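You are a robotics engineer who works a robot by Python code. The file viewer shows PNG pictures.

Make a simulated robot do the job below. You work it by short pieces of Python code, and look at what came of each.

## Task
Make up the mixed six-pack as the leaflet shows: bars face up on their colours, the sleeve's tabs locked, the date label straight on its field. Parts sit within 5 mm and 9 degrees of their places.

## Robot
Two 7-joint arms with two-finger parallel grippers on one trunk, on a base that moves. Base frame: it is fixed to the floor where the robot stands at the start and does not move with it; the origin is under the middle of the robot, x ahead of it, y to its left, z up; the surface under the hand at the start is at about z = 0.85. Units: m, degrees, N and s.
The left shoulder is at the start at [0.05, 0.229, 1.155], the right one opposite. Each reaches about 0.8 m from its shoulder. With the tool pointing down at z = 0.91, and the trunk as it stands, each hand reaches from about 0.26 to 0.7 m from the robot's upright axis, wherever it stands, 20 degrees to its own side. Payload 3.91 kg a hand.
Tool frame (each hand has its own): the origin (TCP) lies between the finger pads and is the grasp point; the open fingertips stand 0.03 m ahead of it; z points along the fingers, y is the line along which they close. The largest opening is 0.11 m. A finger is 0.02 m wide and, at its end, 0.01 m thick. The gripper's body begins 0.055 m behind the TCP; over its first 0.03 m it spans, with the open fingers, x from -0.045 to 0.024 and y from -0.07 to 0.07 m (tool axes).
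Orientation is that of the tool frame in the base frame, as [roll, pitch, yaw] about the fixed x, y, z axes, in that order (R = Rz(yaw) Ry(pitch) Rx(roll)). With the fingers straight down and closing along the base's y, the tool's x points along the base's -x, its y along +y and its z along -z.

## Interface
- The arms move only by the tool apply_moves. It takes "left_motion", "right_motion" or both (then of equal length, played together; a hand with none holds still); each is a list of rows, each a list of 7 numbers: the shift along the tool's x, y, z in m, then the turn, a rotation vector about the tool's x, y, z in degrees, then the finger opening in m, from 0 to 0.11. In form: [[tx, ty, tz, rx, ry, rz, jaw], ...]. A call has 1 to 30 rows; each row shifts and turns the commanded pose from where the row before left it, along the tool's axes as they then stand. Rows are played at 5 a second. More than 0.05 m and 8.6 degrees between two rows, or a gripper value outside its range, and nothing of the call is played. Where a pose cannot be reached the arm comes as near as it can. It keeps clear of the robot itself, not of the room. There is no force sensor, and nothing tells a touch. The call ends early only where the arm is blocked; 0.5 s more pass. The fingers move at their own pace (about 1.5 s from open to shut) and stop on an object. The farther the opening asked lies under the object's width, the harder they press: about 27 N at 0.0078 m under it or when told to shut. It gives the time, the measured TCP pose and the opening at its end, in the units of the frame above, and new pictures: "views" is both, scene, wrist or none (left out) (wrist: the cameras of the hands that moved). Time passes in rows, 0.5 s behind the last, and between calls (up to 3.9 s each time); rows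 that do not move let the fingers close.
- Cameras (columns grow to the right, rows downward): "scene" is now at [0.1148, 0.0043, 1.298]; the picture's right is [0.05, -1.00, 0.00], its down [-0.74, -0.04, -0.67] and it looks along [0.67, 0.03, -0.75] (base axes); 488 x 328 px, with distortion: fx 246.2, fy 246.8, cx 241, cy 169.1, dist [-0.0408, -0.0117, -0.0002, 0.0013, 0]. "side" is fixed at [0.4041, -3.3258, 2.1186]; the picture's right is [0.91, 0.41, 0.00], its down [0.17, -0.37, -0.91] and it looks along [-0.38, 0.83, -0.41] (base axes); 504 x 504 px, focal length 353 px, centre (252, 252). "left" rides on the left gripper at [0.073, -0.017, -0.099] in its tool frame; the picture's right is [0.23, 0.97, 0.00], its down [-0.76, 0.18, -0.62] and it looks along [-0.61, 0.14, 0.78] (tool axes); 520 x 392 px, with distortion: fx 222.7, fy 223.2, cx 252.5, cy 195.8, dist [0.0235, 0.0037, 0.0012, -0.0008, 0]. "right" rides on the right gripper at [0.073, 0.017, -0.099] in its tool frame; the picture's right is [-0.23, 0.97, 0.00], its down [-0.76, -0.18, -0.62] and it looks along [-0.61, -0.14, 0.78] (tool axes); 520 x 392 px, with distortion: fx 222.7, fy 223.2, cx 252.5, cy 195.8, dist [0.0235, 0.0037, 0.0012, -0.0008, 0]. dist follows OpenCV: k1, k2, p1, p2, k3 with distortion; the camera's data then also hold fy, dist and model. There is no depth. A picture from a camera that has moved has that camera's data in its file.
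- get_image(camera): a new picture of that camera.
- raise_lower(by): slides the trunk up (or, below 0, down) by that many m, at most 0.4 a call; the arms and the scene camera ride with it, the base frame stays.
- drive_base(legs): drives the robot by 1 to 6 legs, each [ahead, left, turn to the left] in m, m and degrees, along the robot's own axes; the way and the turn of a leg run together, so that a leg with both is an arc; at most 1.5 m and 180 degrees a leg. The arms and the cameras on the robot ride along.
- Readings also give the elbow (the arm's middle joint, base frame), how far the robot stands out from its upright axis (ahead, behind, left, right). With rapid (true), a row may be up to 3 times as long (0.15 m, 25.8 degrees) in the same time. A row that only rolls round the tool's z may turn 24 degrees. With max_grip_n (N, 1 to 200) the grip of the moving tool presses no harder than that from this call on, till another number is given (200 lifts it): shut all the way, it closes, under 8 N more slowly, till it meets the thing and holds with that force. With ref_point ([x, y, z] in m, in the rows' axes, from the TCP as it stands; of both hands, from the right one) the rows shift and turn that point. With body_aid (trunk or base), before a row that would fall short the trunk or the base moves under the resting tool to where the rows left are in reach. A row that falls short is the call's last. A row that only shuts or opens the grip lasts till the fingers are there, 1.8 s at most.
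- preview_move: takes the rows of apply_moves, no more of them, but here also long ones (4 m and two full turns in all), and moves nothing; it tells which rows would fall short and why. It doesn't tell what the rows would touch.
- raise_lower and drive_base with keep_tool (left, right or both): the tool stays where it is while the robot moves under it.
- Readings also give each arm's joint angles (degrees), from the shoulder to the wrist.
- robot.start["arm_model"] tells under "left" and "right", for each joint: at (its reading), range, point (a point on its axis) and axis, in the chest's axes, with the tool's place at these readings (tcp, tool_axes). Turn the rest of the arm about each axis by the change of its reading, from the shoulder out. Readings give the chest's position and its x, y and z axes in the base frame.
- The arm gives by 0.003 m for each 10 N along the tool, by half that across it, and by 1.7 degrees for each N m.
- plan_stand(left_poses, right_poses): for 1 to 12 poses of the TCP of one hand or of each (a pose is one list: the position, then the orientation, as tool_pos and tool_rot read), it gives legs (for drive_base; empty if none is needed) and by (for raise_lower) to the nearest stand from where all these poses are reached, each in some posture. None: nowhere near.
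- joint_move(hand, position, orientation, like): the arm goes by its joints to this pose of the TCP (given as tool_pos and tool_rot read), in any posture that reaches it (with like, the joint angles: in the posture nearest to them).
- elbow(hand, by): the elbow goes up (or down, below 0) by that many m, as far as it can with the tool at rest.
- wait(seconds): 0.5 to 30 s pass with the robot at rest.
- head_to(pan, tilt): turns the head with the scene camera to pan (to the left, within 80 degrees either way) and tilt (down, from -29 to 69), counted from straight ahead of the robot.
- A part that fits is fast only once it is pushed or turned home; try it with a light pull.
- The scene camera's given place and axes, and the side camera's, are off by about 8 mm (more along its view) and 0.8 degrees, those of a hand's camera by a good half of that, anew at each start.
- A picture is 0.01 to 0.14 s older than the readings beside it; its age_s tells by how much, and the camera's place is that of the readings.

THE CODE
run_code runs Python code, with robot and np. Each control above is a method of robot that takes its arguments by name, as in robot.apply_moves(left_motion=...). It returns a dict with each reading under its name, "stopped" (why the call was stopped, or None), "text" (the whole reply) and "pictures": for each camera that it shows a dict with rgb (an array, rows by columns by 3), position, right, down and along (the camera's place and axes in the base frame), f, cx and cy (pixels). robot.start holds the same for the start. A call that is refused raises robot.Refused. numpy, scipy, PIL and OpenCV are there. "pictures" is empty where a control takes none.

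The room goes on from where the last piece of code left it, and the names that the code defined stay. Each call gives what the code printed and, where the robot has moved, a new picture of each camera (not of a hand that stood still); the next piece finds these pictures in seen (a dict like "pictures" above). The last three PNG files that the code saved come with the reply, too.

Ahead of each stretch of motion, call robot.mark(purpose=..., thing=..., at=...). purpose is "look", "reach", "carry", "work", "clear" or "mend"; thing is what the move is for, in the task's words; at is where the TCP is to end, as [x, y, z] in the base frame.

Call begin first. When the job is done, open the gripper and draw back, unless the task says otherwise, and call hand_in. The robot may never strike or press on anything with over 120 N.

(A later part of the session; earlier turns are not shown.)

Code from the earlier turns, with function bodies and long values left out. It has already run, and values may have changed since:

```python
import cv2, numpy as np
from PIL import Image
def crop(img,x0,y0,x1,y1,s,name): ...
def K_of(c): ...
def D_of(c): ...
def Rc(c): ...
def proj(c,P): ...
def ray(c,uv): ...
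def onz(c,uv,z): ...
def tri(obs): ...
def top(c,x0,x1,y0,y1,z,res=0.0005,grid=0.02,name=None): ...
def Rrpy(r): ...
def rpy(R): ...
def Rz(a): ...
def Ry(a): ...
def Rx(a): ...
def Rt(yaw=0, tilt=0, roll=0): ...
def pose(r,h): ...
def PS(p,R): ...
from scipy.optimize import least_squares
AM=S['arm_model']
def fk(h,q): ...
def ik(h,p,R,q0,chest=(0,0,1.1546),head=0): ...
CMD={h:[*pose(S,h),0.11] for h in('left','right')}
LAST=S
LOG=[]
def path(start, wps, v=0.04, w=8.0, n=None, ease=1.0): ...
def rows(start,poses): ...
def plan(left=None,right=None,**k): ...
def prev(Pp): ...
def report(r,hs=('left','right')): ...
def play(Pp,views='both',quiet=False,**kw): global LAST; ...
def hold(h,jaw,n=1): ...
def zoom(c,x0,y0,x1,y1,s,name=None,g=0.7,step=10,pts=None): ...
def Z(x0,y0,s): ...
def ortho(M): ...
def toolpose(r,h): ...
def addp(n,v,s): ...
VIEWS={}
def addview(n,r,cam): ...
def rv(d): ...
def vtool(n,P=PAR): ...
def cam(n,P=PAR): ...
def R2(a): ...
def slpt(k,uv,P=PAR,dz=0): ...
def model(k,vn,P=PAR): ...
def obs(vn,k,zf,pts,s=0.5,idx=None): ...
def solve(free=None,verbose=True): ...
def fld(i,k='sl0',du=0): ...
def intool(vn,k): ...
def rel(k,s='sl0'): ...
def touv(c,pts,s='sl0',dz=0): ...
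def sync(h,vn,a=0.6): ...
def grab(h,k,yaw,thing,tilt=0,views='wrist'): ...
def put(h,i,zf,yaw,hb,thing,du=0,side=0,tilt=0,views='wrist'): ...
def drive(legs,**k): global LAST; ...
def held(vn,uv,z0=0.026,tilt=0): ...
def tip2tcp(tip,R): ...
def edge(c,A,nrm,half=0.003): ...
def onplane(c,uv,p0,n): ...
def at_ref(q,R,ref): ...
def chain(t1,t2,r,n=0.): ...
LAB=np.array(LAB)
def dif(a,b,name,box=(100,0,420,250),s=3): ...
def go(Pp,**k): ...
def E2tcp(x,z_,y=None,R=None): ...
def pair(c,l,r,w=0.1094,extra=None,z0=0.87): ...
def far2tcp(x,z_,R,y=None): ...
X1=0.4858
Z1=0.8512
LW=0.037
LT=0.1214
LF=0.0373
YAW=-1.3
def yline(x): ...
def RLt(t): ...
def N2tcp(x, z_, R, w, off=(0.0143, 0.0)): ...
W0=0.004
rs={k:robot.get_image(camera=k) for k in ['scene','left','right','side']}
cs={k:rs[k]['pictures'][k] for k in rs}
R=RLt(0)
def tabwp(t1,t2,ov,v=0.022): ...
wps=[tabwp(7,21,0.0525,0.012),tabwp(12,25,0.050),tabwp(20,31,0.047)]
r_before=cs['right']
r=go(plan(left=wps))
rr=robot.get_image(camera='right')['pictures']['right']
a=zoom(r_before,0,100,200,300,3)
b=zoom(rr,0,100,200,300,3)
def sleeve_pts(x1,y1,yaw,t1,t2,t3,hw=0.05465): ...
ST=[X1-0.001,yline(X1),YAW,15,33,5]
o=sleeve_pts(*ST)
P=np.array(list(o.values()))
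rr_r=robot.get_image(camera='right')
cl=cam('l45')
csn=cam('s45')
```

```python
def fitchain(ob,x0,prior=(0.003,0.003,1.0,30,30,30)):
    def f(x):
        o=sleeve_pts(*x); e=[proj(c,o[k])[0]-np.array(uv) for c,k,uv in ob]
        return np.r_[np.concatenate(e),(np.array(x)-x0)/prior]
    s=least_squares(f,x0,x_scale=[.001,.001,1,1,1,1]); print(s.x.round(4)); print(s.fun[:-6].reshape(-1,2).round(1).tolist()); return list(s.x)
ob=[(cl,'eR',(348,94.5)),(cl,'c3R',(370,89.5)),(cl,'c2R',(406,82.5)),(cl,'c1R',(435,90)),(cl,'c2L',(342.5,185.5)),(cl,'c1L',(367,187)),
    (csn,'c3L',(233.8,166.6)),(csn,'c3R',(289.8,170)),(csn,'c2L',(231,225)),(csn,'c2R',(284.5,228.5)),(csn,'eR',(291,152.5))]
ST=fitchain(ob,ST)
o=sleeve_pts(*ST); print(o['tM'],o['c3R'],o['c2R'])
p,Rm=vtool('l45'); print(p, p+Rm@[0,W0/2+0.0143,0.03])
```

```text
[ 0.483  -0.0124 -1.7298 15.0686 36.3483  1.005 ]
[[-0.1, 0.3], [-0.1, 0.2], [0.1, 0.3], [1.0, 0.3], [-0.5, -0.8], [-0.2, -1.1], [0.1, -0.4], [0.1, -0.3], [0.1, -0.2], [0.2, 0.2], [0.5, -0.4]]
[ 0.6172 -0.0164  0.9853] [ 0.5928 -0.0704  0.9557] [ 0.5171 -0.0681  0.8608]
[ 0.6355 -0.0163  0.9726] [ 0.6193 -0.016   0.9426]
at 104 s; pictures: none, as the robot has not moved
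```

```python
X1=0.483; YAW=-1.5
def yline(x): return -0.0126+np.tan(np.radians(YAW))*(x-0.483)
CMD['left'][0]=CMD['left'][0]+[0,0,0.0005]
R=RLt(0)
wps=[tabwp(19,40,0.043,0.02),tabwp(24,45,0.042),tabwp(29,49,0.042),tabwp(33,52,0.043)]
for w in wps: print(w[0].round(4))
robot.mark(purpose='work',thing='sleeve back wall and top',at=[float(a) for a in wps[-1][0]])
r_before=rr
r=go(plan(left=wps))
addview('l46',r,'left'); addview('s46',r,'scene')
rr=robot.get_image(camera='right')['pictures']['right']
a=zoom(r_before,0,100,200,300,3); b=zoom(rr,0,100,200,300,3); Image.fromarray(np.hstack([a,b])).save('c.png')
ST=[X1,yline(X1),YAW,33,52,2]
o=sleeve_pts(*ST); P=np.array(list(o.values()))
cl=cam('l46'); csn=cam('s46')
zoom(cl,220,50,440,230,5,'a.png',pts=proj(cl,P))
zoom(csn,200,130,320,300,6,'b.png',pts=proj(csn,P))
```

```text
[ 0.616  -0.0161  0.9863]
[ 0.59   -0.0154  1.0024]
[ 0.5647 -0.0147  1.0124]
[ 0.5442 -0.0142  1.0164]
{'left': 6}
t 105.1 stopped None chest [0.1576, -0.0002, 1.1545]
left [ 0.5447 -0.0129  1.0178] err mm [0.5 1.3 1.4] deg [-0.  -0.1  0. ] w 0.0039 q [99.1, 14.3, -90.1, 101.4, -81.1, 90.4, -4.2] elb [0.5083, 0.2821, 1.2052]
at 105 s; pictures: scene, left, side, c.png, a.png, b.png
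```

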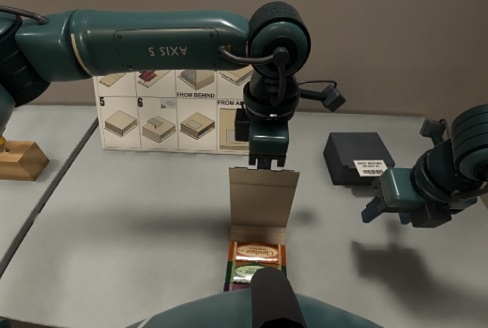

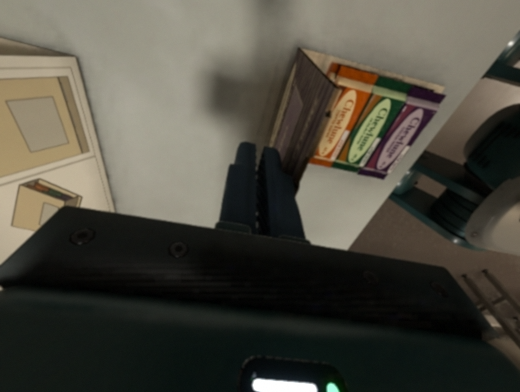

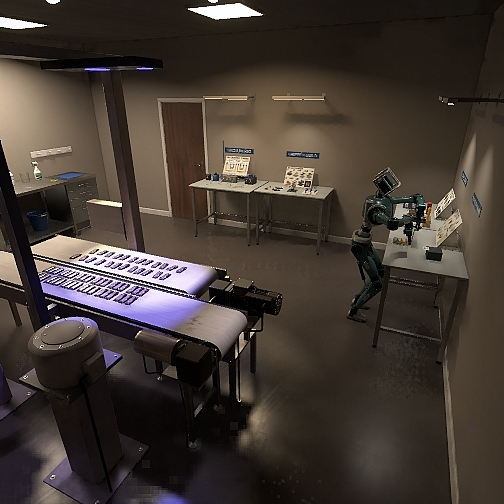

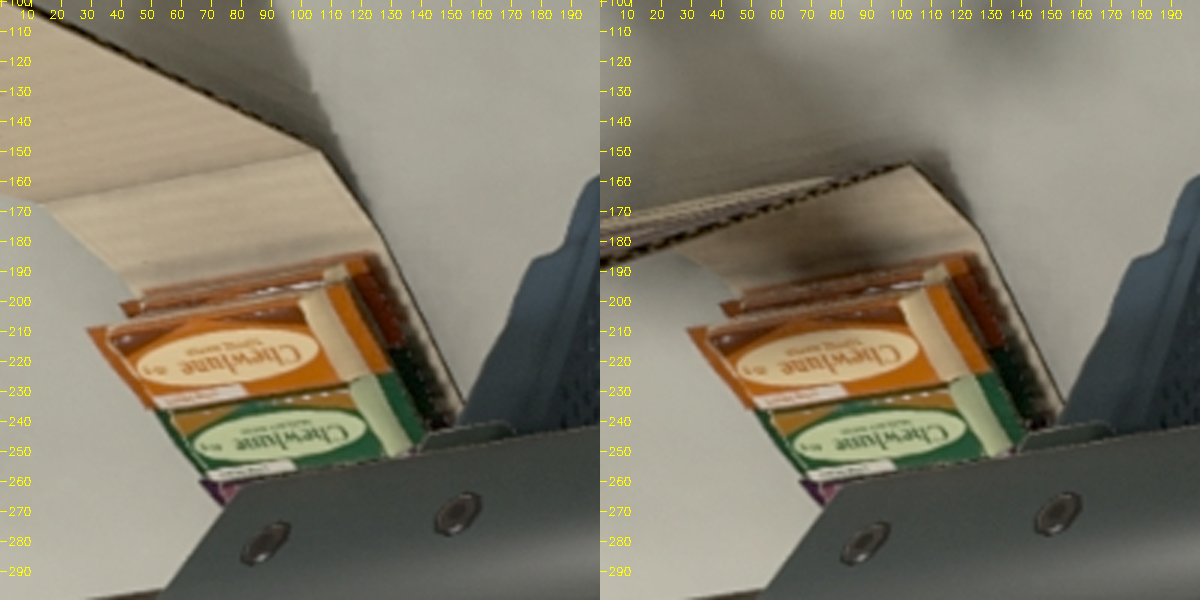

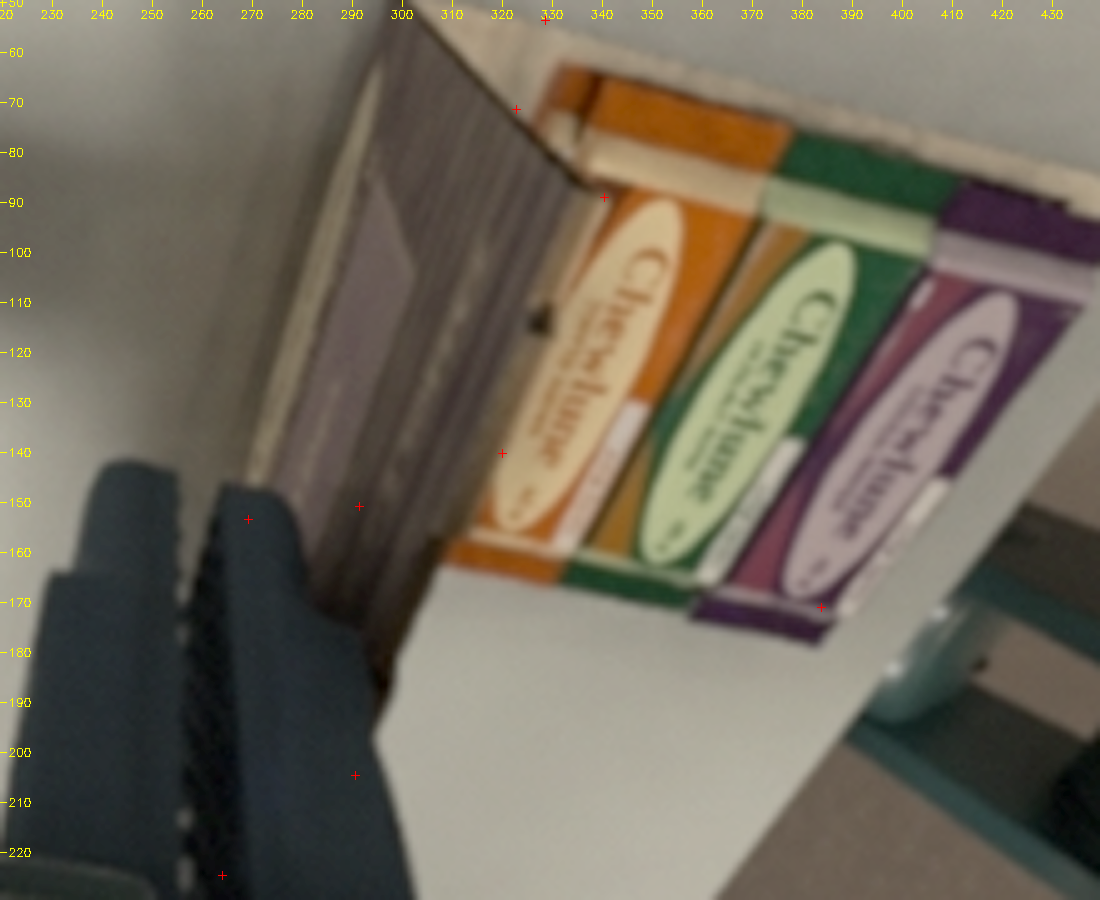

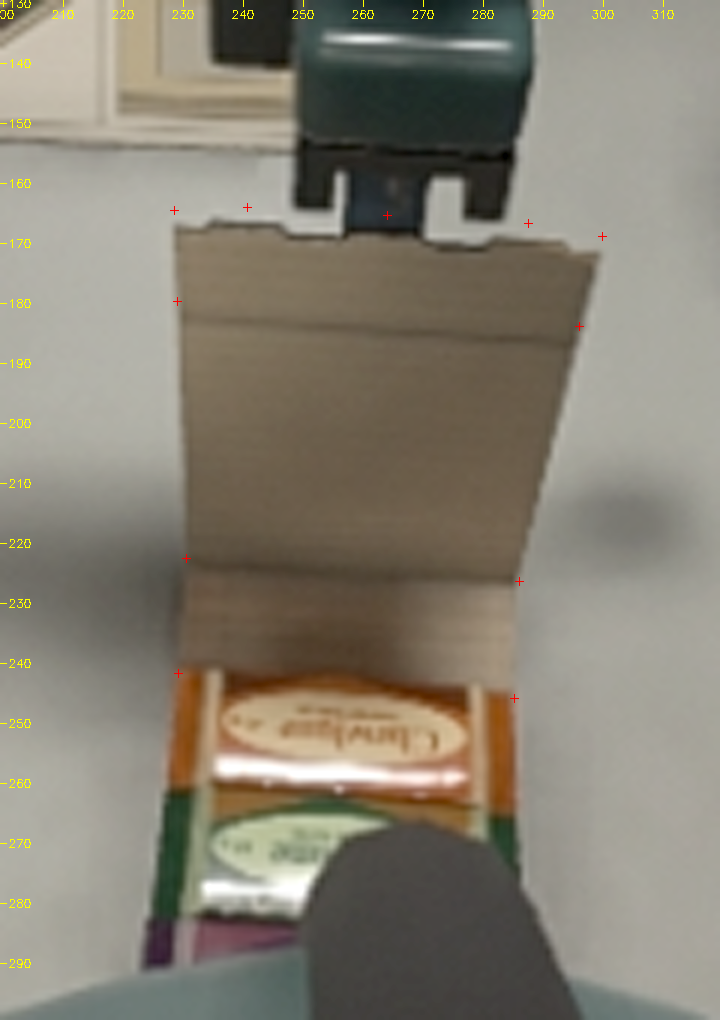

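```python
zoom(cl,280,30,460,190,6,'a.png',pts=proj(cl,P))
ob=[(cl,'eR',(339,87)),(cl,'c2R',(302,48)),
    (csn,'c3L',(229.7,182.7)),(csn,'c3R',(295,187)),(csn,'c2L',(230.5,224)),(csn,'c2R',(285.5,227)),(csn,'eR',(299.2,172)),(csn,'eL',(228.6,167.6))]
ST=fitchain(ob,ST,prior=(0.001,0.002,0.5,30,30,30))
o=sleeve_pts(*ST); print(o['tM'],o['c3R'],o['c2R'])
p,Rm=vtool('l46'); print(p, p+Rm@[0,W0/2+0.0143,0.03])
```

```text
[ 0.4813 -0.0122 -1.6504 24.8808 61.8686 -3.0771]
[[0.2, 0.3], [-1.1, -1.0], [-0.8, -0.1], [0.7, -0.1], [0.1, -0.7], [0.0, 0.3], [0.0, -0.7], [-0.2, -0.7]]
[ 0.5259 -0.0135  1.025 ] [ 0.5202 -0.068   0.988 ] [ 0.5133 -0.0678  0.8668]
[ 0.5441 -0.0128  1.0174] [ 0.5279 -0.0124  0.9874]
at 105 s; pictures: a.png
```

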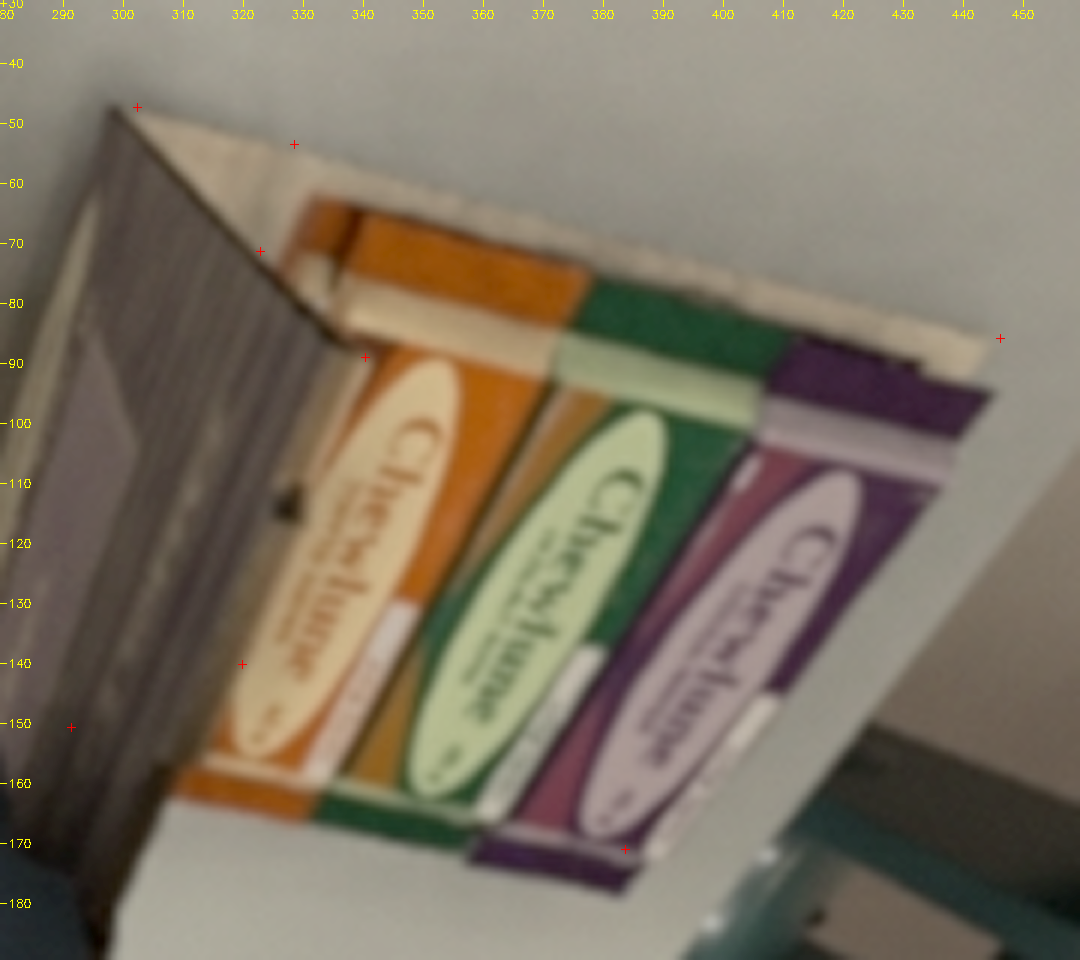

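```python
X1=0.482
R=RLt(0)
def tipwp(t1,t2,r,R,w=W0,v=0.02):
    p=chain(t1,t2,r,-0.00375); return (N2tcp(p[0],p[2],R,w,off=(0.0065,0.003)),R,w,v)
p=chain(27,67,0.134,-0.001); w1=(N2tcp(p[0],p[2],R,W0,off=(0.0143,0.029)),R,W0,0.02)
wps=[w1,tipwp(31,73,0.104,R),tipwp(39,74,0.104,R),tipwp(48,73,0.104,R)]
print(CMD['left'][0])
for w in wps: print(w[0].round(4))
robot.mark(purpose='work',thing='sleeve back wall and top',at=[float(a) for a in wps[-1][0]])
r_before=rr
r=go(plan(left=wps))
addview('l47',r,'left'); addview('s47',r,'scene')
rr=robot.get_image(camera='right')['pictures']['right']
a=zoom(r_before,0,100,200,300,3); b=zoom(rr,0,100,200,300,3); Image.fromarray(np.hstack([a,b])).save('c.png')
ST=[X1,yline(X1),YAW,45,76,0]
o=sleeve_pts(*ST); P=np.array(list(o.values()))
cl=cam('l47'); csn=cam('s47')
zoom(cl,160,10,440,230,4,'a.png',pts=proj(cl,P))
zoom(csn,200,150,330,310,6,'b.png',pts=proj(csn,P))
```

```text
[ 0.5442 -0.0142  1.0164]
[ 0.5229 -0.0136  1.0027]
[ 0.5007 -0.0131  0.9991]
[ 0.4821 -0.0126  0.9987]
[ 0.4649 -0.0121  0.9968]
{'left': 6}
t 106.5 stopped None chest [0.1576, -0.0003, 1.1545]
left [ 0.4661 -0.012   0.9977] err mm [1.2 0.1 0.9] deg [-0.  -0.1  0. ] w 0.0032 q [98.2, 14.2, -90.6, 116.9, -82.4, 87.7, 11.1] elb [0.5109, 0.2874, 1.1959]
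at 107 s; pictures: scene, left, side, c.png, a.png, b.png
```

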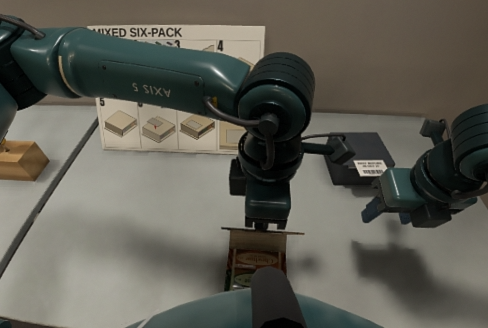

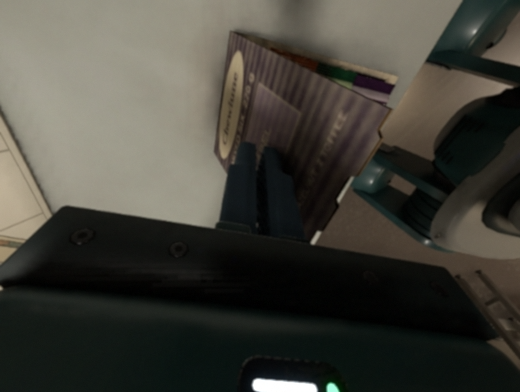

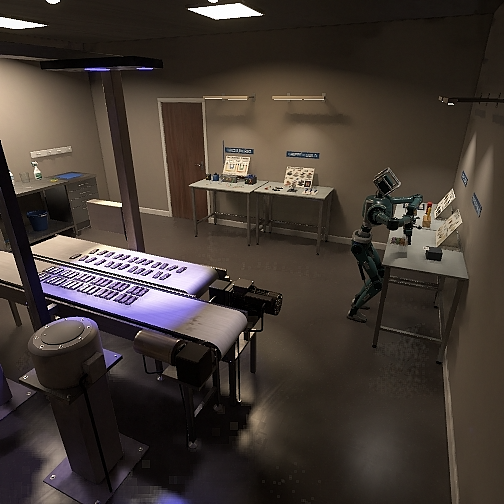

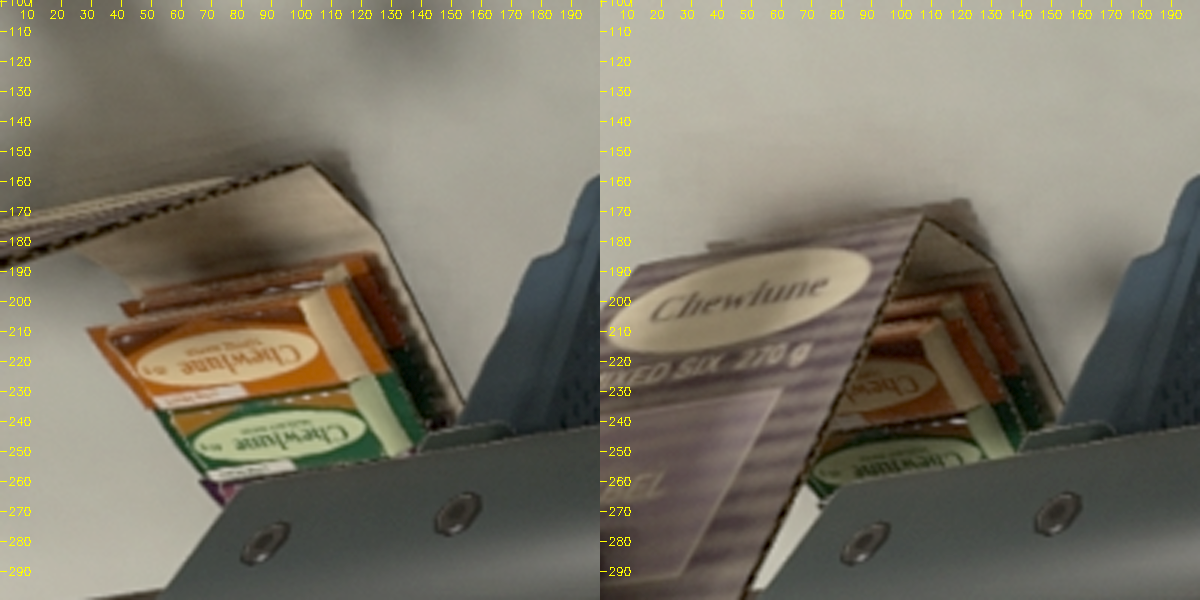

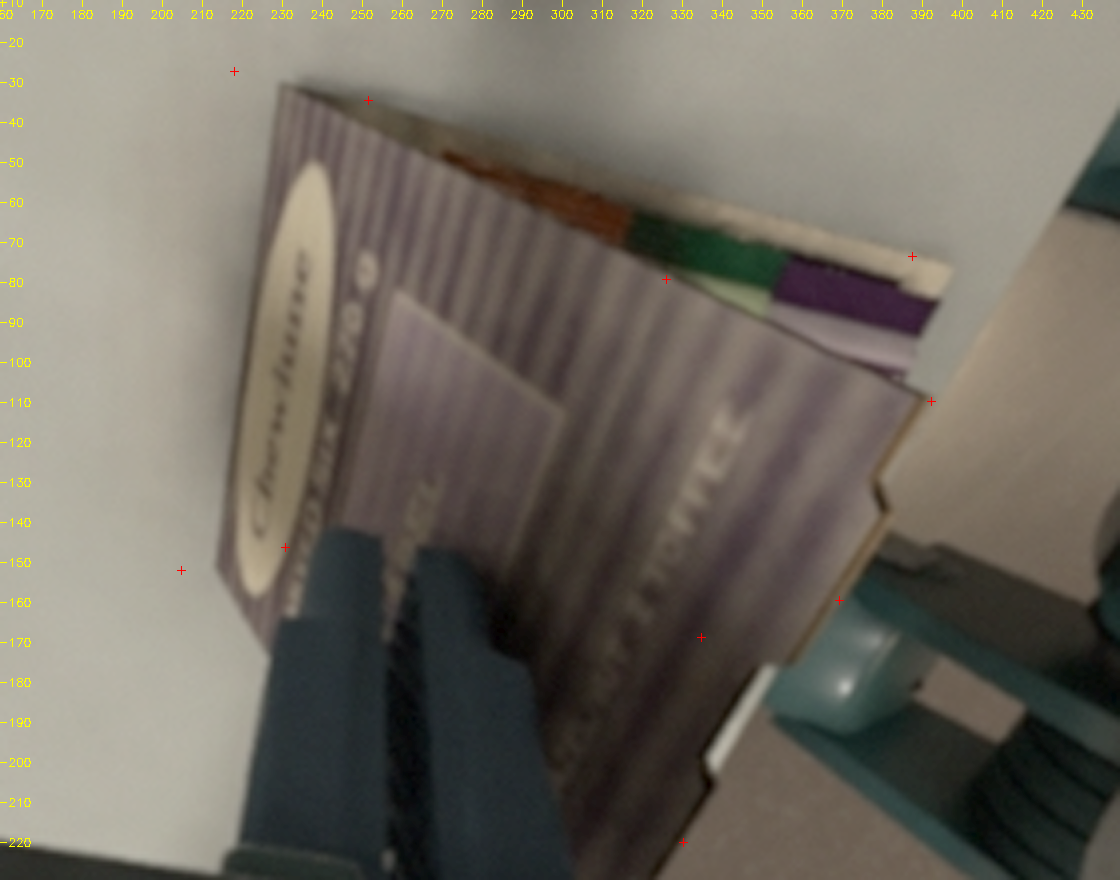

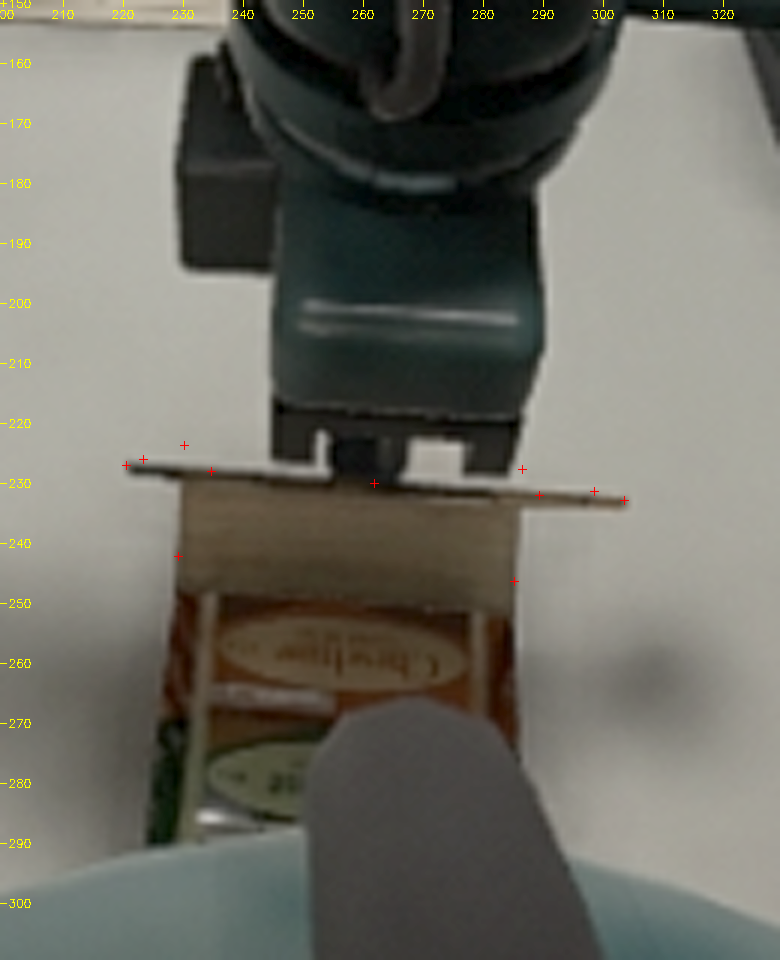

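```python
# calibrated right camera at its present (unchanged) pose
VIEWS['r47']=dict(c=rr,cam='right',tp=toolpose(r,'right'),w=r.get('right_width')); addp('v_r47',np.zeros(6),[.0006]*3+[.08]*3)
cr=cam('r47')
ob=[(cl,'eR',(390.5,108.5)),(cl,'c2R',(230,30.5)),(cl,'c2L',(213.7,151)),(cl,'fR',(397.3,75)),
    (csn,'eL',(220.6,227.3)),(csn,'eR',(304,233.2)),(cr,'c2R',(107.7,171.3)),(cr,'c1R',(132,187))]
ST=fitchain(ob,[0.47,yline(0.47),YAW,40,78,0],prior=(0.01,0.003,1,30,30,5))
o=sleeve_pts(*ST); P=np.array(list(o.values())); print(o['tM'],o['c3R'],o['c2R'],o['fR'])
p,Rm=vtool('l47'); tipc=p+Rm@[0,0.0032/2+0.0065,0.027]; print(p, tipc)
b=np.radians(ST[3]+ST[4]); d=np.array([np.cos(b),0,np.sin(b)]); n=np.array([-np.sin(b),0,np.cos(b)]); c2=(o['c2R']+o['c2L'])/2
print('r',(tipc-c2)@d,'n',(tipc-c2)@n)
Rr=Rz(ST[2])
for c_,uv in[(cl,(258.5,81.5)),(cl,(300.5,111.5)),(cr,(59.7,229.5)),(cr,(27,292.5))]:
    q=onplane(c_,[uv],c2-Rr@n*0.00075,Rr@n)[0]; q=Rr.T@(q-c2); print('field r,v',round(q@d*1000,1),round(q[1]*1000,1))
zoom(cr,0,130,200,330,5,'a.png',pts=proj(cr,P))
zoom(cl,200,10,420,200,5,'b.png',pts=proj(cl,P))
```

```text
[ 0.4706 -0.0123 -1.1648 35.7942 81.8716  0.0324]
[[0.5, 0.2], [-2.2, -0.4], [-0.9, 0.9], [1.3, 0.4], [0.3, -0.3], [-0.3, -0.8], [0.1, 0.3], [0.2, 1.6]]
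[ 0.427  -0.0114  1.0134] [ 0.4432 -0.0664  0.9804] [ 0.4995 -0.0675  0.8728] [ 0.336  -0.0642  0.8512]
[ 0.465  -0.0122  0.9967] [ 0.457  -0.012   0.9697]
r 0.10606780983499471 n -0.006325352234393984
field r,v 63.6 -36.3
field r,v 112.3 -36.0
field r,v 62.7 -32.8
field r,v 113.3 -33.6
at 107 s; pictures: a.png, b.png
```

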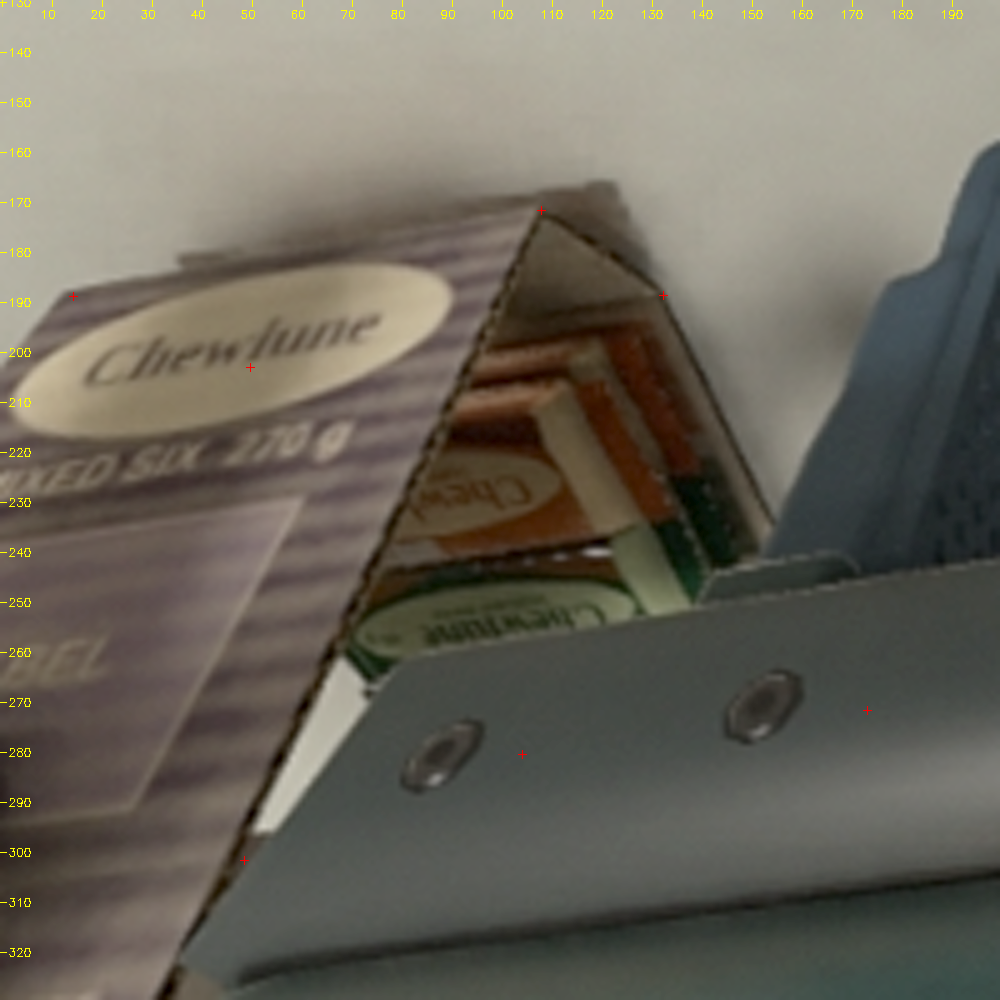

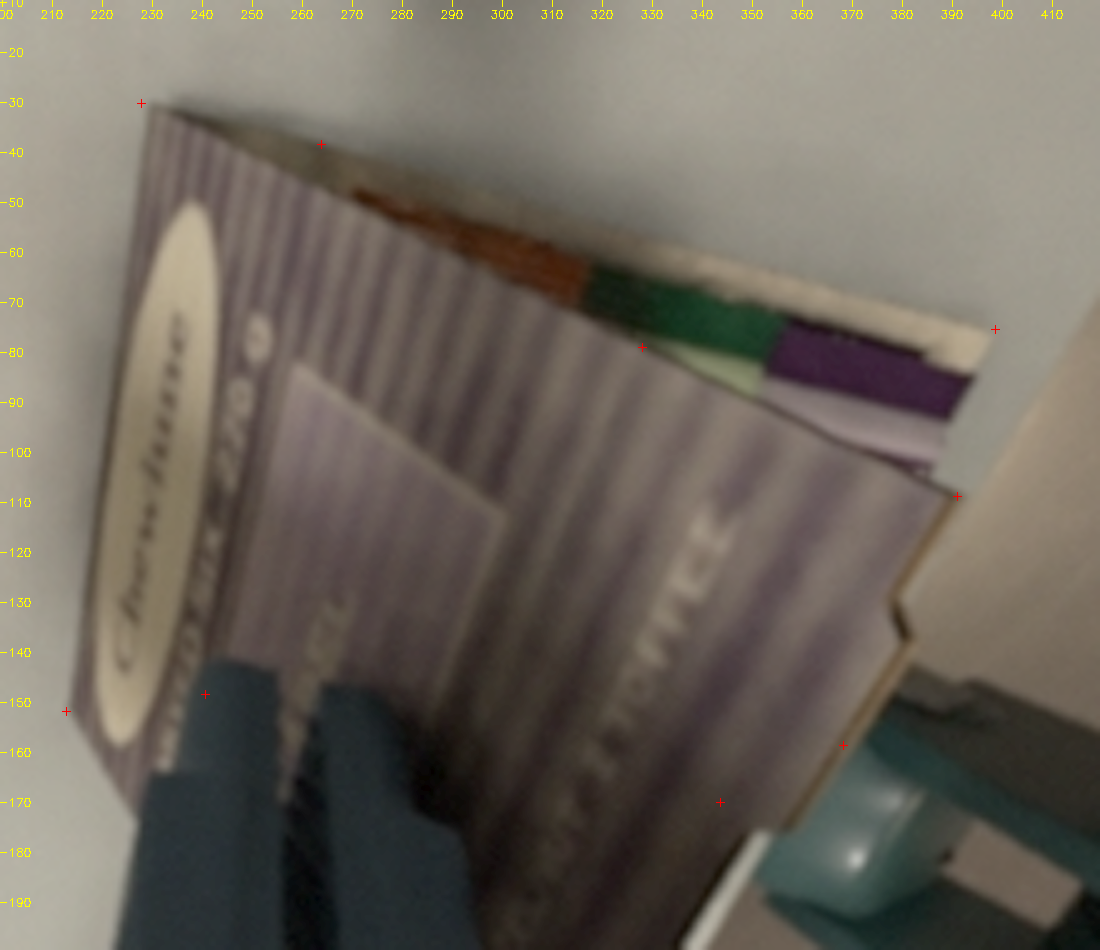

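```python
zoom(cl,300,50,410,115,10,'a.png',step=5)
zoom(cam('l46'),320,45,455,115,8,'b.png',step=5)
print(LAST['text'])
```

```text
clock: 106.5
left_tool_pos: [0.4661, -0.012, 0.9977]
left_tool_rot: [-179.9, 0.0, -91.5]
left_width: 0.0032
left_joint angles: [98.2, 14.2, -90.6, 116.9, -82.4, 87.7, 11.1]
left_elbow: [0.5109, 0.2874, 1.1959]
right_tool_pos: [0.495, -0.225, 0.9689]
right_tool_rot: [-179.9, -11.6, 0.1]
right_width: 0.0558
right_joint angles: [103.4, 66.1, -104.2, 139.4, -99.2, 81.2, 73.7]
right_elbow: [0.3484, -0.5043, 1.1818]
left joints allow a turn about the tool's z of: [180.0, -210.0]
trunk travel left (down, up): [-0.375, 0.128]
robot x, y, heading: [0.1579, -0.0061, 0.1]
stands out: [0.413, 0.295, 0.339, 0.565]
chest position: [0.1576, -0.0003, 1.1545]
chest axes: [[1.0, -0.0017, 0.0], [0.0017, 1.0, 0.0001], [0.0, -0.0001, 1.0]]
head pan, tilt: [2.9, 48.2]
at 107 s; pictures: a.png, b.png
```

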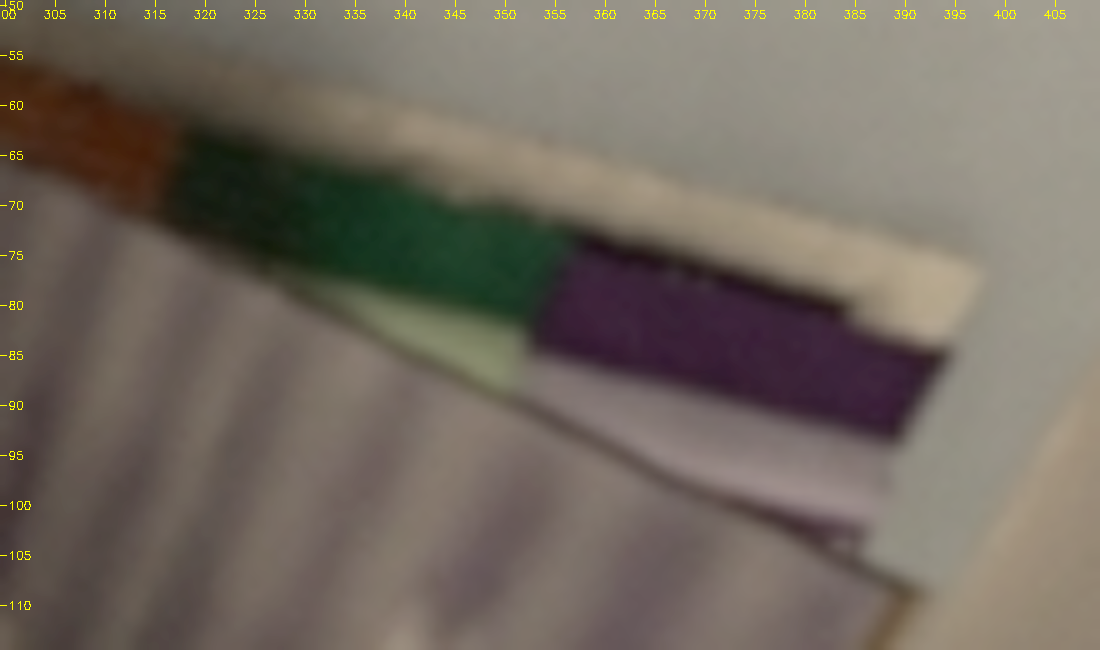

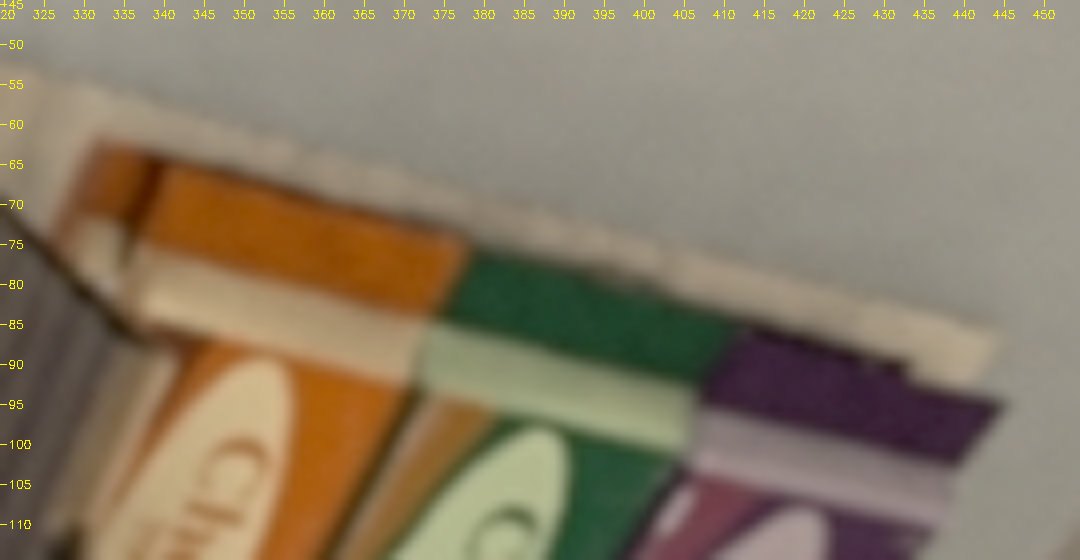

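```python
c46=cam('l46')
f47=onz(cl,[(397.8,76.3)],0.8512)[0]; f46=onz(c46,[(444.3,85.6)],0.8512)[0]
print(f47,f46)
for n,c_,uv,z_,f in [('C2 front',cl,(395,84.7),0.8742,f47),('C1 front',cl,(385.3,79.5),0.8592,f47),('C2 back',cl,(357,74),0.8742,f47),('H2/T2',cl,(318,62.5),0.8742,f47),
                   ('C2 front',c46,(445.8,94.5),0.8742,f46),('C1 front',c46,(434,89.5),0.8592,f46),('C2 back',c46,(412,86),0.8742,f46),('H2/T2',c46,(378.3,74.7),0.8742,f46),('T2 back',c46,(340,65),0.8742,f46),('T1 back',c46,(332,62),0.8592,f46)]:
    q=onz(c_,[uv],z_)[0]; d=Rz(-1.3).T@(q-f); print(n,'u %.1f  v %.1f'%(d[0]*1000-73,d[1]*1000-54.65))
for n,a,za in[('C2',[(cl,(395,84.7)),(c46,(445.8,94.5))],0)]: pass
p,R_,pts=fk('left',LAST['left_joint angles']); print(np.linalg.norm(p-pts[5]), pts.round(3)); print(AM['left']['range'],AM['right']['range'])
```

```text
[ 0.3362 -0.0634  0.8512] [ 0.3501 -0.0636  0.8512]
C2 front u -61.1  v -49.8
C1 front u -58.7  v -50.4
C2 back u -24.1  v -50.2
H2/T2 u 12.3  v -50.8
C2 front u -62.2  v -49.4
C1 front u -59.3  v -49.8
C2 back u -25.1  v -49.2
H2/T2 u 12.1  v -51.0
T2 back u 51.2  v -50.5
T1 back u 54.6  v -50.0
0.19000006700581393 [[ 0.05   0.165  0.   ]
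 [ 0.05   0.229  0.   ]
 [ 0.139  0.252  0.013]
 [ 0.352  0.286  0.043]
 [ 0.351  0.188  0.042]
 [ 0.307 -0.011  0.034]
 [ 0.307 -0.011 -0.021]]
[[-66.0, 170.0], [-23.0, 147.0], [-147.0, 147.0], [2.0, 144.0], [-164.0, 164.0], [-115.0, 115.0], [-172.0, 172.0]] [[-66.0, 170.0], [-23.0, 147.0], [-147.0, 147.0], [2.0, 144.0], [-164.0, 164.0], [-115.0, 115.0], [-172.0, 172.0]]
at 107 s; pictures: none, as the robot has not moved
```

```python
X1=0.4705; YAW=-1.2
def yline(x): return -0.0115+np.tan(np.radians(YAW))*(x-0.4705)
def RR(al,tau): return Rt(-180+al+YAW,-tau)
print(RR(90,58).round(2))
Lp=[('now',CMD['left'][0],CMD['left'][1]),('wide',tip2tcp([0.46,-0.012,0.905],RLt(40)),RLt(40)),('small',tip2tcp([0.468,-0.012,0.886],RLt(40)),RLt(40)),('small+3',tip2tcp([0.498,-0.012,0.886],RLt(40)),RLt(40))]
Rp=[('now',CMD['right'][0],CMD['right'][1]),('push',tip2tcp([0.342,-0.008,0.865],RR(90,30)),RR(90,30)),('pin',tip2tcp([0.338,-0.012,0.861],RR(90,58)),RR(90,58)),
    ('flap0',tip2tcp([0.305,-0.01,0.91],RR(65,50)),RR(65,50)),('flap1',tip2tcp([0.337,-0.01,0.87],RR(65,50)),RR(65,50)),
    ('pick',np.array([0.595,-0.25,0.93]),Rt(-90,0,0)),]
def RLab(dn,yaw=0,flip=False):   # tool forward, dn below horizontal, closing in the vertical plane
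    z=np.array([np.cos(np.radians(dn)),0,-np.sin(np.radians(dn))]); x=np.array([0,1.,0])*(1 if flip else -1); return Rz(yaw)@np.c_[x,np.cross(z,x),z]
Rp=Rp[:-1]+[('pick',np.array([0.595,-0.25,0.93]),RLab(20,3.6,True)),('place',np.array([0.345,-0.01,0.925]),RLab(45,-1,True)),('pickB',np.array([0.595,-0.25,0.93]),RLab(20,3.6)),('placeB',np.array([0.345,-0.01,0.925]),RLab(45,-1))]
for ch,hd in[((-0.05,0,1.1545),-25),((-0.03,0,1.1545),-20)]:
    print(ch,hd)
    for h,L in(('left',Lp),('right',Rp)):
        q=np.array(LAST[h+'_joint angles'])
        for n,p,R_ in L:
            q,e,ea,el=ik(h,p,R_,q,chest=np.array(ch),head=hd); print(' ',h,n,q.round(0),'err %.1f %.1f'%(e,ea),el.round(2))
```

```text
[[ 0.01  1.    0.02]
 [ 0.53 -0.02  0.85]
 [ 0.85  0.   -0.53]]
(-0.05, 0, 1.1545) -25
  left now [ 97.  46. -94. 100. -85.  91. -13.] err 0.0 0.0 [0.39 0.28 1.18]
  left wide [ 81.  32. -89.  58. -63. 108. -37.] err 0.0 0.0 [0.4  0.2  1.11]
  left small [ 80.  30. -90.  53. -65. 108. -40.] err 0.0 0.0 [0.4  0.19 1.1 ]
  left small+3 [ 81.  23. -91.  37. -66. 112. -49.] err 0.0 0.0 [0.4  0.16 1.11]
  right now [ 93.   2. -96.  56. -90.  77.  30.] err 0.0 0.0 [ 0.18 -0.35  1.17]
  right push [ 76.   5. -92.  88. -88.  61. -35.] err 0.0 0.0 [ 0.17 -0.36  1.08]
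  right pin [ 56.  15. -78.  87. -74.  53. -63.] err 0.0 0.0 [ 0.1  -0.39  0.99]
  right flap0 [  48.   19.  -69.  117. -121.   60.   -5.] err 0.0 0.0 [ 0.07 -0.4   0.96]
  right flap1 [  47.   16.  -71.  107. -119.   55.  -13.] err 0.0 0.0 [ 0.07 -0.39  0.95]
  right pick [  51.    2.  -48.   62. -163.   30.  -68.] err 0.8 0.8 [ 0.13 -0.33  0.97]
  right place [  59.   -5.  -87.  107. -163.   96.  -14.] err 0.0 0.0 [ 0.16 -0.3   1.  ]
  right pickB [  51.    2.  -48.   62. -163.   30.  112.] err 0.8 0.8 [ 0.13 -0.33  0.97]
  right placeB [  59.   -5.  -87.  107. -163.   96.  166.] err 0.0 0.0 [ 0.16 -0.3   1.  ]
(-0.03, 0, 1.1545) -20
  left now [ 97.  39. -93.  99. -84.  90. -11.] err 0.0 0.0 [0.39 0.28 1.18]
  left wide [ 81.  25. -89.  57. -64. 108. -36.] err 0.0 0.0 [0.4  0.21 1.11]
  left small [ 80.  23. -89.  52. -65. 108. -39.] err 0.0 0.0 [0.4 0.2 1.1]
  left small+3 [ 80.  16. -91.  36. -67. 112. -48.] err 0.0 0.0 [0.4  0.16 1.1 ]
  right now [ 94.  14. -97.  72. -91.  76.  38.] err 0.0 0.0 [ 0.2  -0.39  1.18]
  right push [ 77.  13. -94.  98. -90.  58. -27.] err 0.0 0.0 [ 0.2  -0.38  1.09]
  right pin [ 57.  24. -81.  97. -75.  47. -58.] err 0.0 0.0 [ 0.13 -0.42  1.  ]
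  right flap0 [  46.   26.  -69.  125. -126.   60.    2.] err 0.0 0.0 [ 0.1  -0.41  0.96]
  right flap1 [  45.   24.  -71.  115. -124.   54.   -6.] err 0.0 0.0 [ 0.1  -0.41  0.95]
  right pick [  41.    7.  -35.   76. -163.   37.  -78.] err 2.3 2.2 [ 0.13 -0.33  0.93]
  right place [  60.   -1.  -88.  114. -163.  101.   -8.] err 0.0 0.0 [ 0.2 -0.3  1. ]
  right pickB [  41.    7.  -35.   76. -163.   37.  102.] err 2.3 2.2 [ 0.13 -0.33  0.93]
  right placeB [  60.   -1.  -88.  114. -163.  101.  171.] err 0.2 0.1 [ 0.2 -0.3  1. ]
at 107 s; pictures: none, as the robot has not moved
```

```python
robot.mark(purpose='reach',thing='front of the sleeve (make room for the right hand)',at=[0.495,-0.225,0.969])
r_before=rr
r=drive([[-0.19,-0.03,-20]],keep_tool='both')
r=robot.head_to(pan=18,tilt=52); LOG.append(r); LAST=r
print(r['text'])
addview('s48',r,'scene')
rr=robot.get_image(camera='right')['pictures']['right']; ll=robot.get_image(camera='left')['pictures']['left']
a=zoom(r_before,0,100,200,300,3); b=zoom(rr,0,100,200,300,3); Image.fromarray(np.hstack([a,b])).save('c.png')
a=zoom(cl,200,10,420,230,3); b=zoom(ll,200,10,420,230,3); Image.fromarray(np.hstack([a,b])).save('b.png')
```

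```text
clock: 113.2
left_tool_pos: [0.4605, -0.0095, 0.9984]
left_tool_rot: [-179.9, 0.1, -90.9]
left_width: 0.0037
left_joint angles: [96.8, 38.1, -93.1, 97.8, -84.7, 90.5, -11.5]
left_elbow: [0.3847, 0.2832, 1.1836]
right_tool_pos: [0.4892, -0.2232, 0.9702]
right_tool_rot: [-179.9, -12.1, -0.1]
right_width: 0.0558
right_joint angles: [94.6, 14.2, -97.4, 71.0, -91.1, 75.9, 37.8]
right_elbow: [0.1989, -0.3817, 1.1799]
trunk travel left (down, up): [-0.375, 0.128]
robot x, y, heading: [-0.0391, 0.0028, -19.6]
stands out: [0.649, 0.295, 0.467, 0.351]
chest position: [-0.038, 0.004, 1.1538]
chest axes: [[0.9405, -0.3398, 0.0], [0.3398, 0.9405, 0.0], [0.0, 0.0, 1.0]]
head pan, tilt: [2.9, 48.2]
clock: 114.4
left_tool_pos: [0.4606, -0.0095, 0.9984]
left_tool_rot: [-179.9, 0.1, -90.9]
left_width: 0.0037
left_joint angles: [96.8, 38.1, -93.1, 97.8, -84.7, 90.5, -11.6]
left_elbow: [0.3847, 0.2832, 1.1836]
right_tool_pos: [0.4892, -0.2231, 0.9702]
right_tool_rot: [180.0, -12.1, -0.1]
right_width: 0.0558
right_joint angles: [94.6, 14.1, -97.4, 71.0, -91.1, 75.9, 37.8]
right_elbow: [0.1989, -0.3817, 1.1799]
trunk travel left (down, up): [-0.375, 0.128]
robot x, y, heading: [-0.0391, 0.0028, -19.6]
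stands out: [0.649, 0.295, 0.467, 0.351]
chest position: [-0.038, 0.004, 1.1538]
chest axes: [[0.9405, -0.3398, 0.0], [0.3398, 0.9405, 0.0], [0.0, 0.0, 1.0]]
head pan, tilt: [17.9, 52.1]
at 114 s; pictures: scene, right, left, side, c.png, b.png
```

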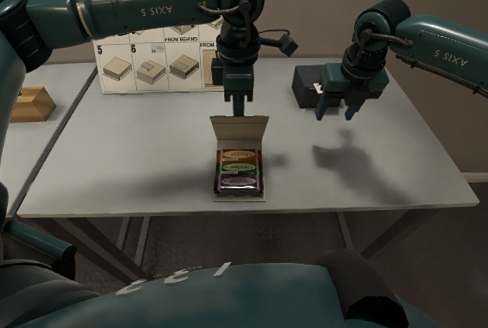

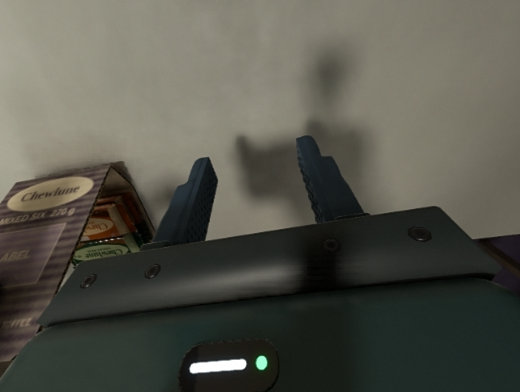

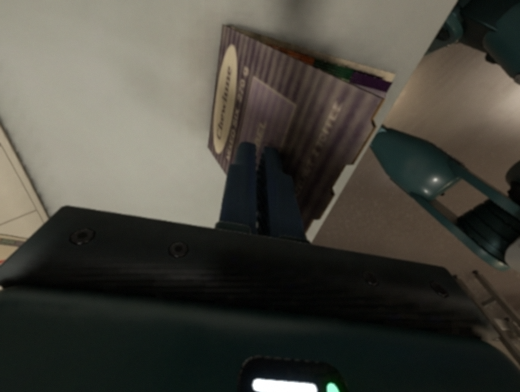

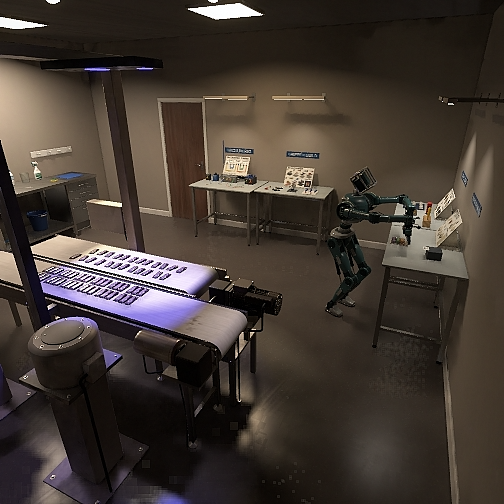

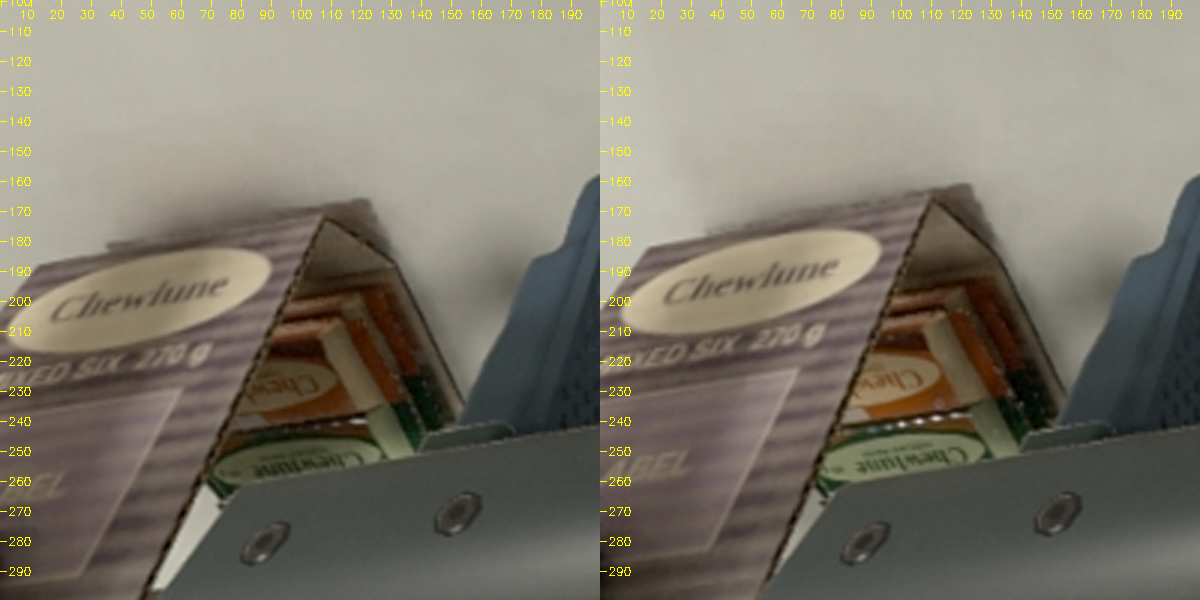

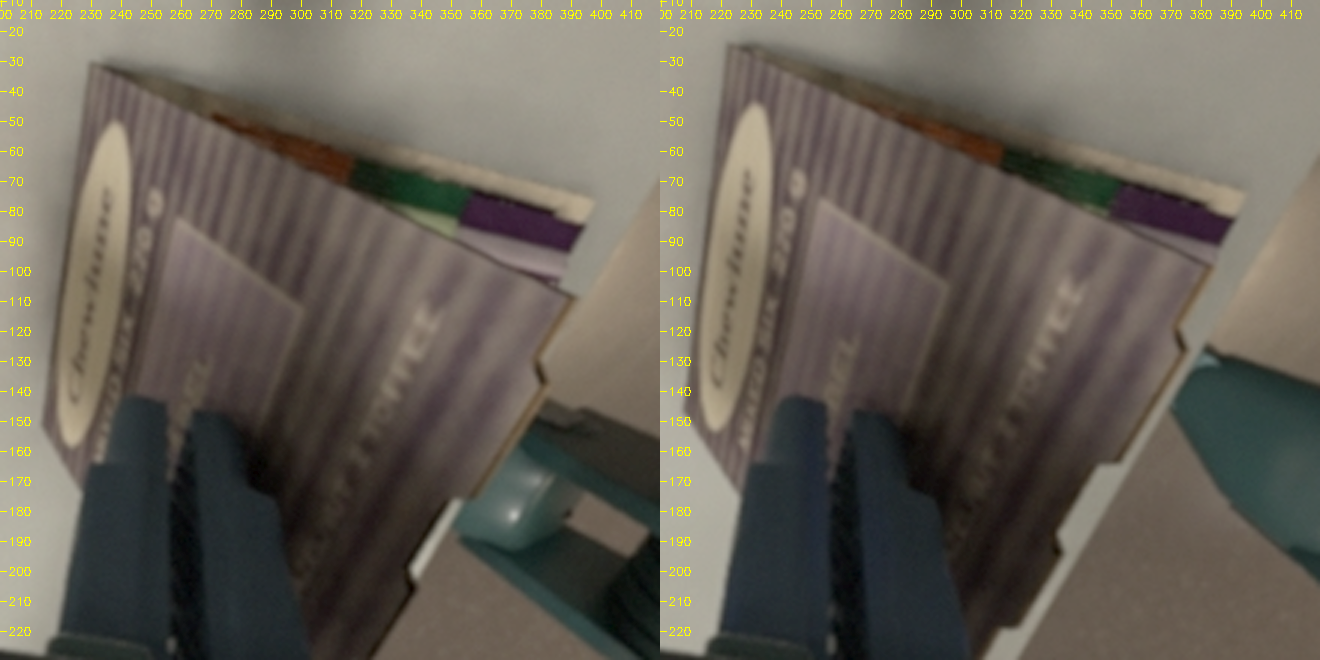

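```python
for n,c_,h in(('r48',rr,'right'),('l48',ll,'left')):
    VIEWS[n]=dict(c=c_,cam=h,tp=toolpose(r,h),w=r.get(h+'_width')); addp('v_'+n,np.zeros(6),[.0006]*3+[.08]*3)
cr=cam('r48'); cl=cam('l48'); csn=cam('s48')
ST=[0.468,-0.0105,-1.0,32,87,0]
o=sleeve_pts(*ST); P=np.array(list(o.values()))
zoom(csn,200,105,280,215,10,'a.png',pts=proj(csn,P),step=5)
zoom(cl,200,10,420,230,5,'b.png',pts=proj(cl,P))
zoom(cr,0,130,200,370,4,'c.png',pts=proj(cr,P))
print(onz(csn,[(100,215),(240,212.5),(400,209)],0.85), proj(csn,LAB))
```

```text
[[ 0.31    0.2785  0.85  ]
 [ 0.3091 -0.0099  0.85  ]
 [ 0.3057 -0.3456  0.85  ]] [[312.474   82.618 ]
 [336.327   81.5979]
 [342.2723  91.8968]
 [317.528   93.1748]]
at 114 s; pictures: a.png, b.png, c.png
```

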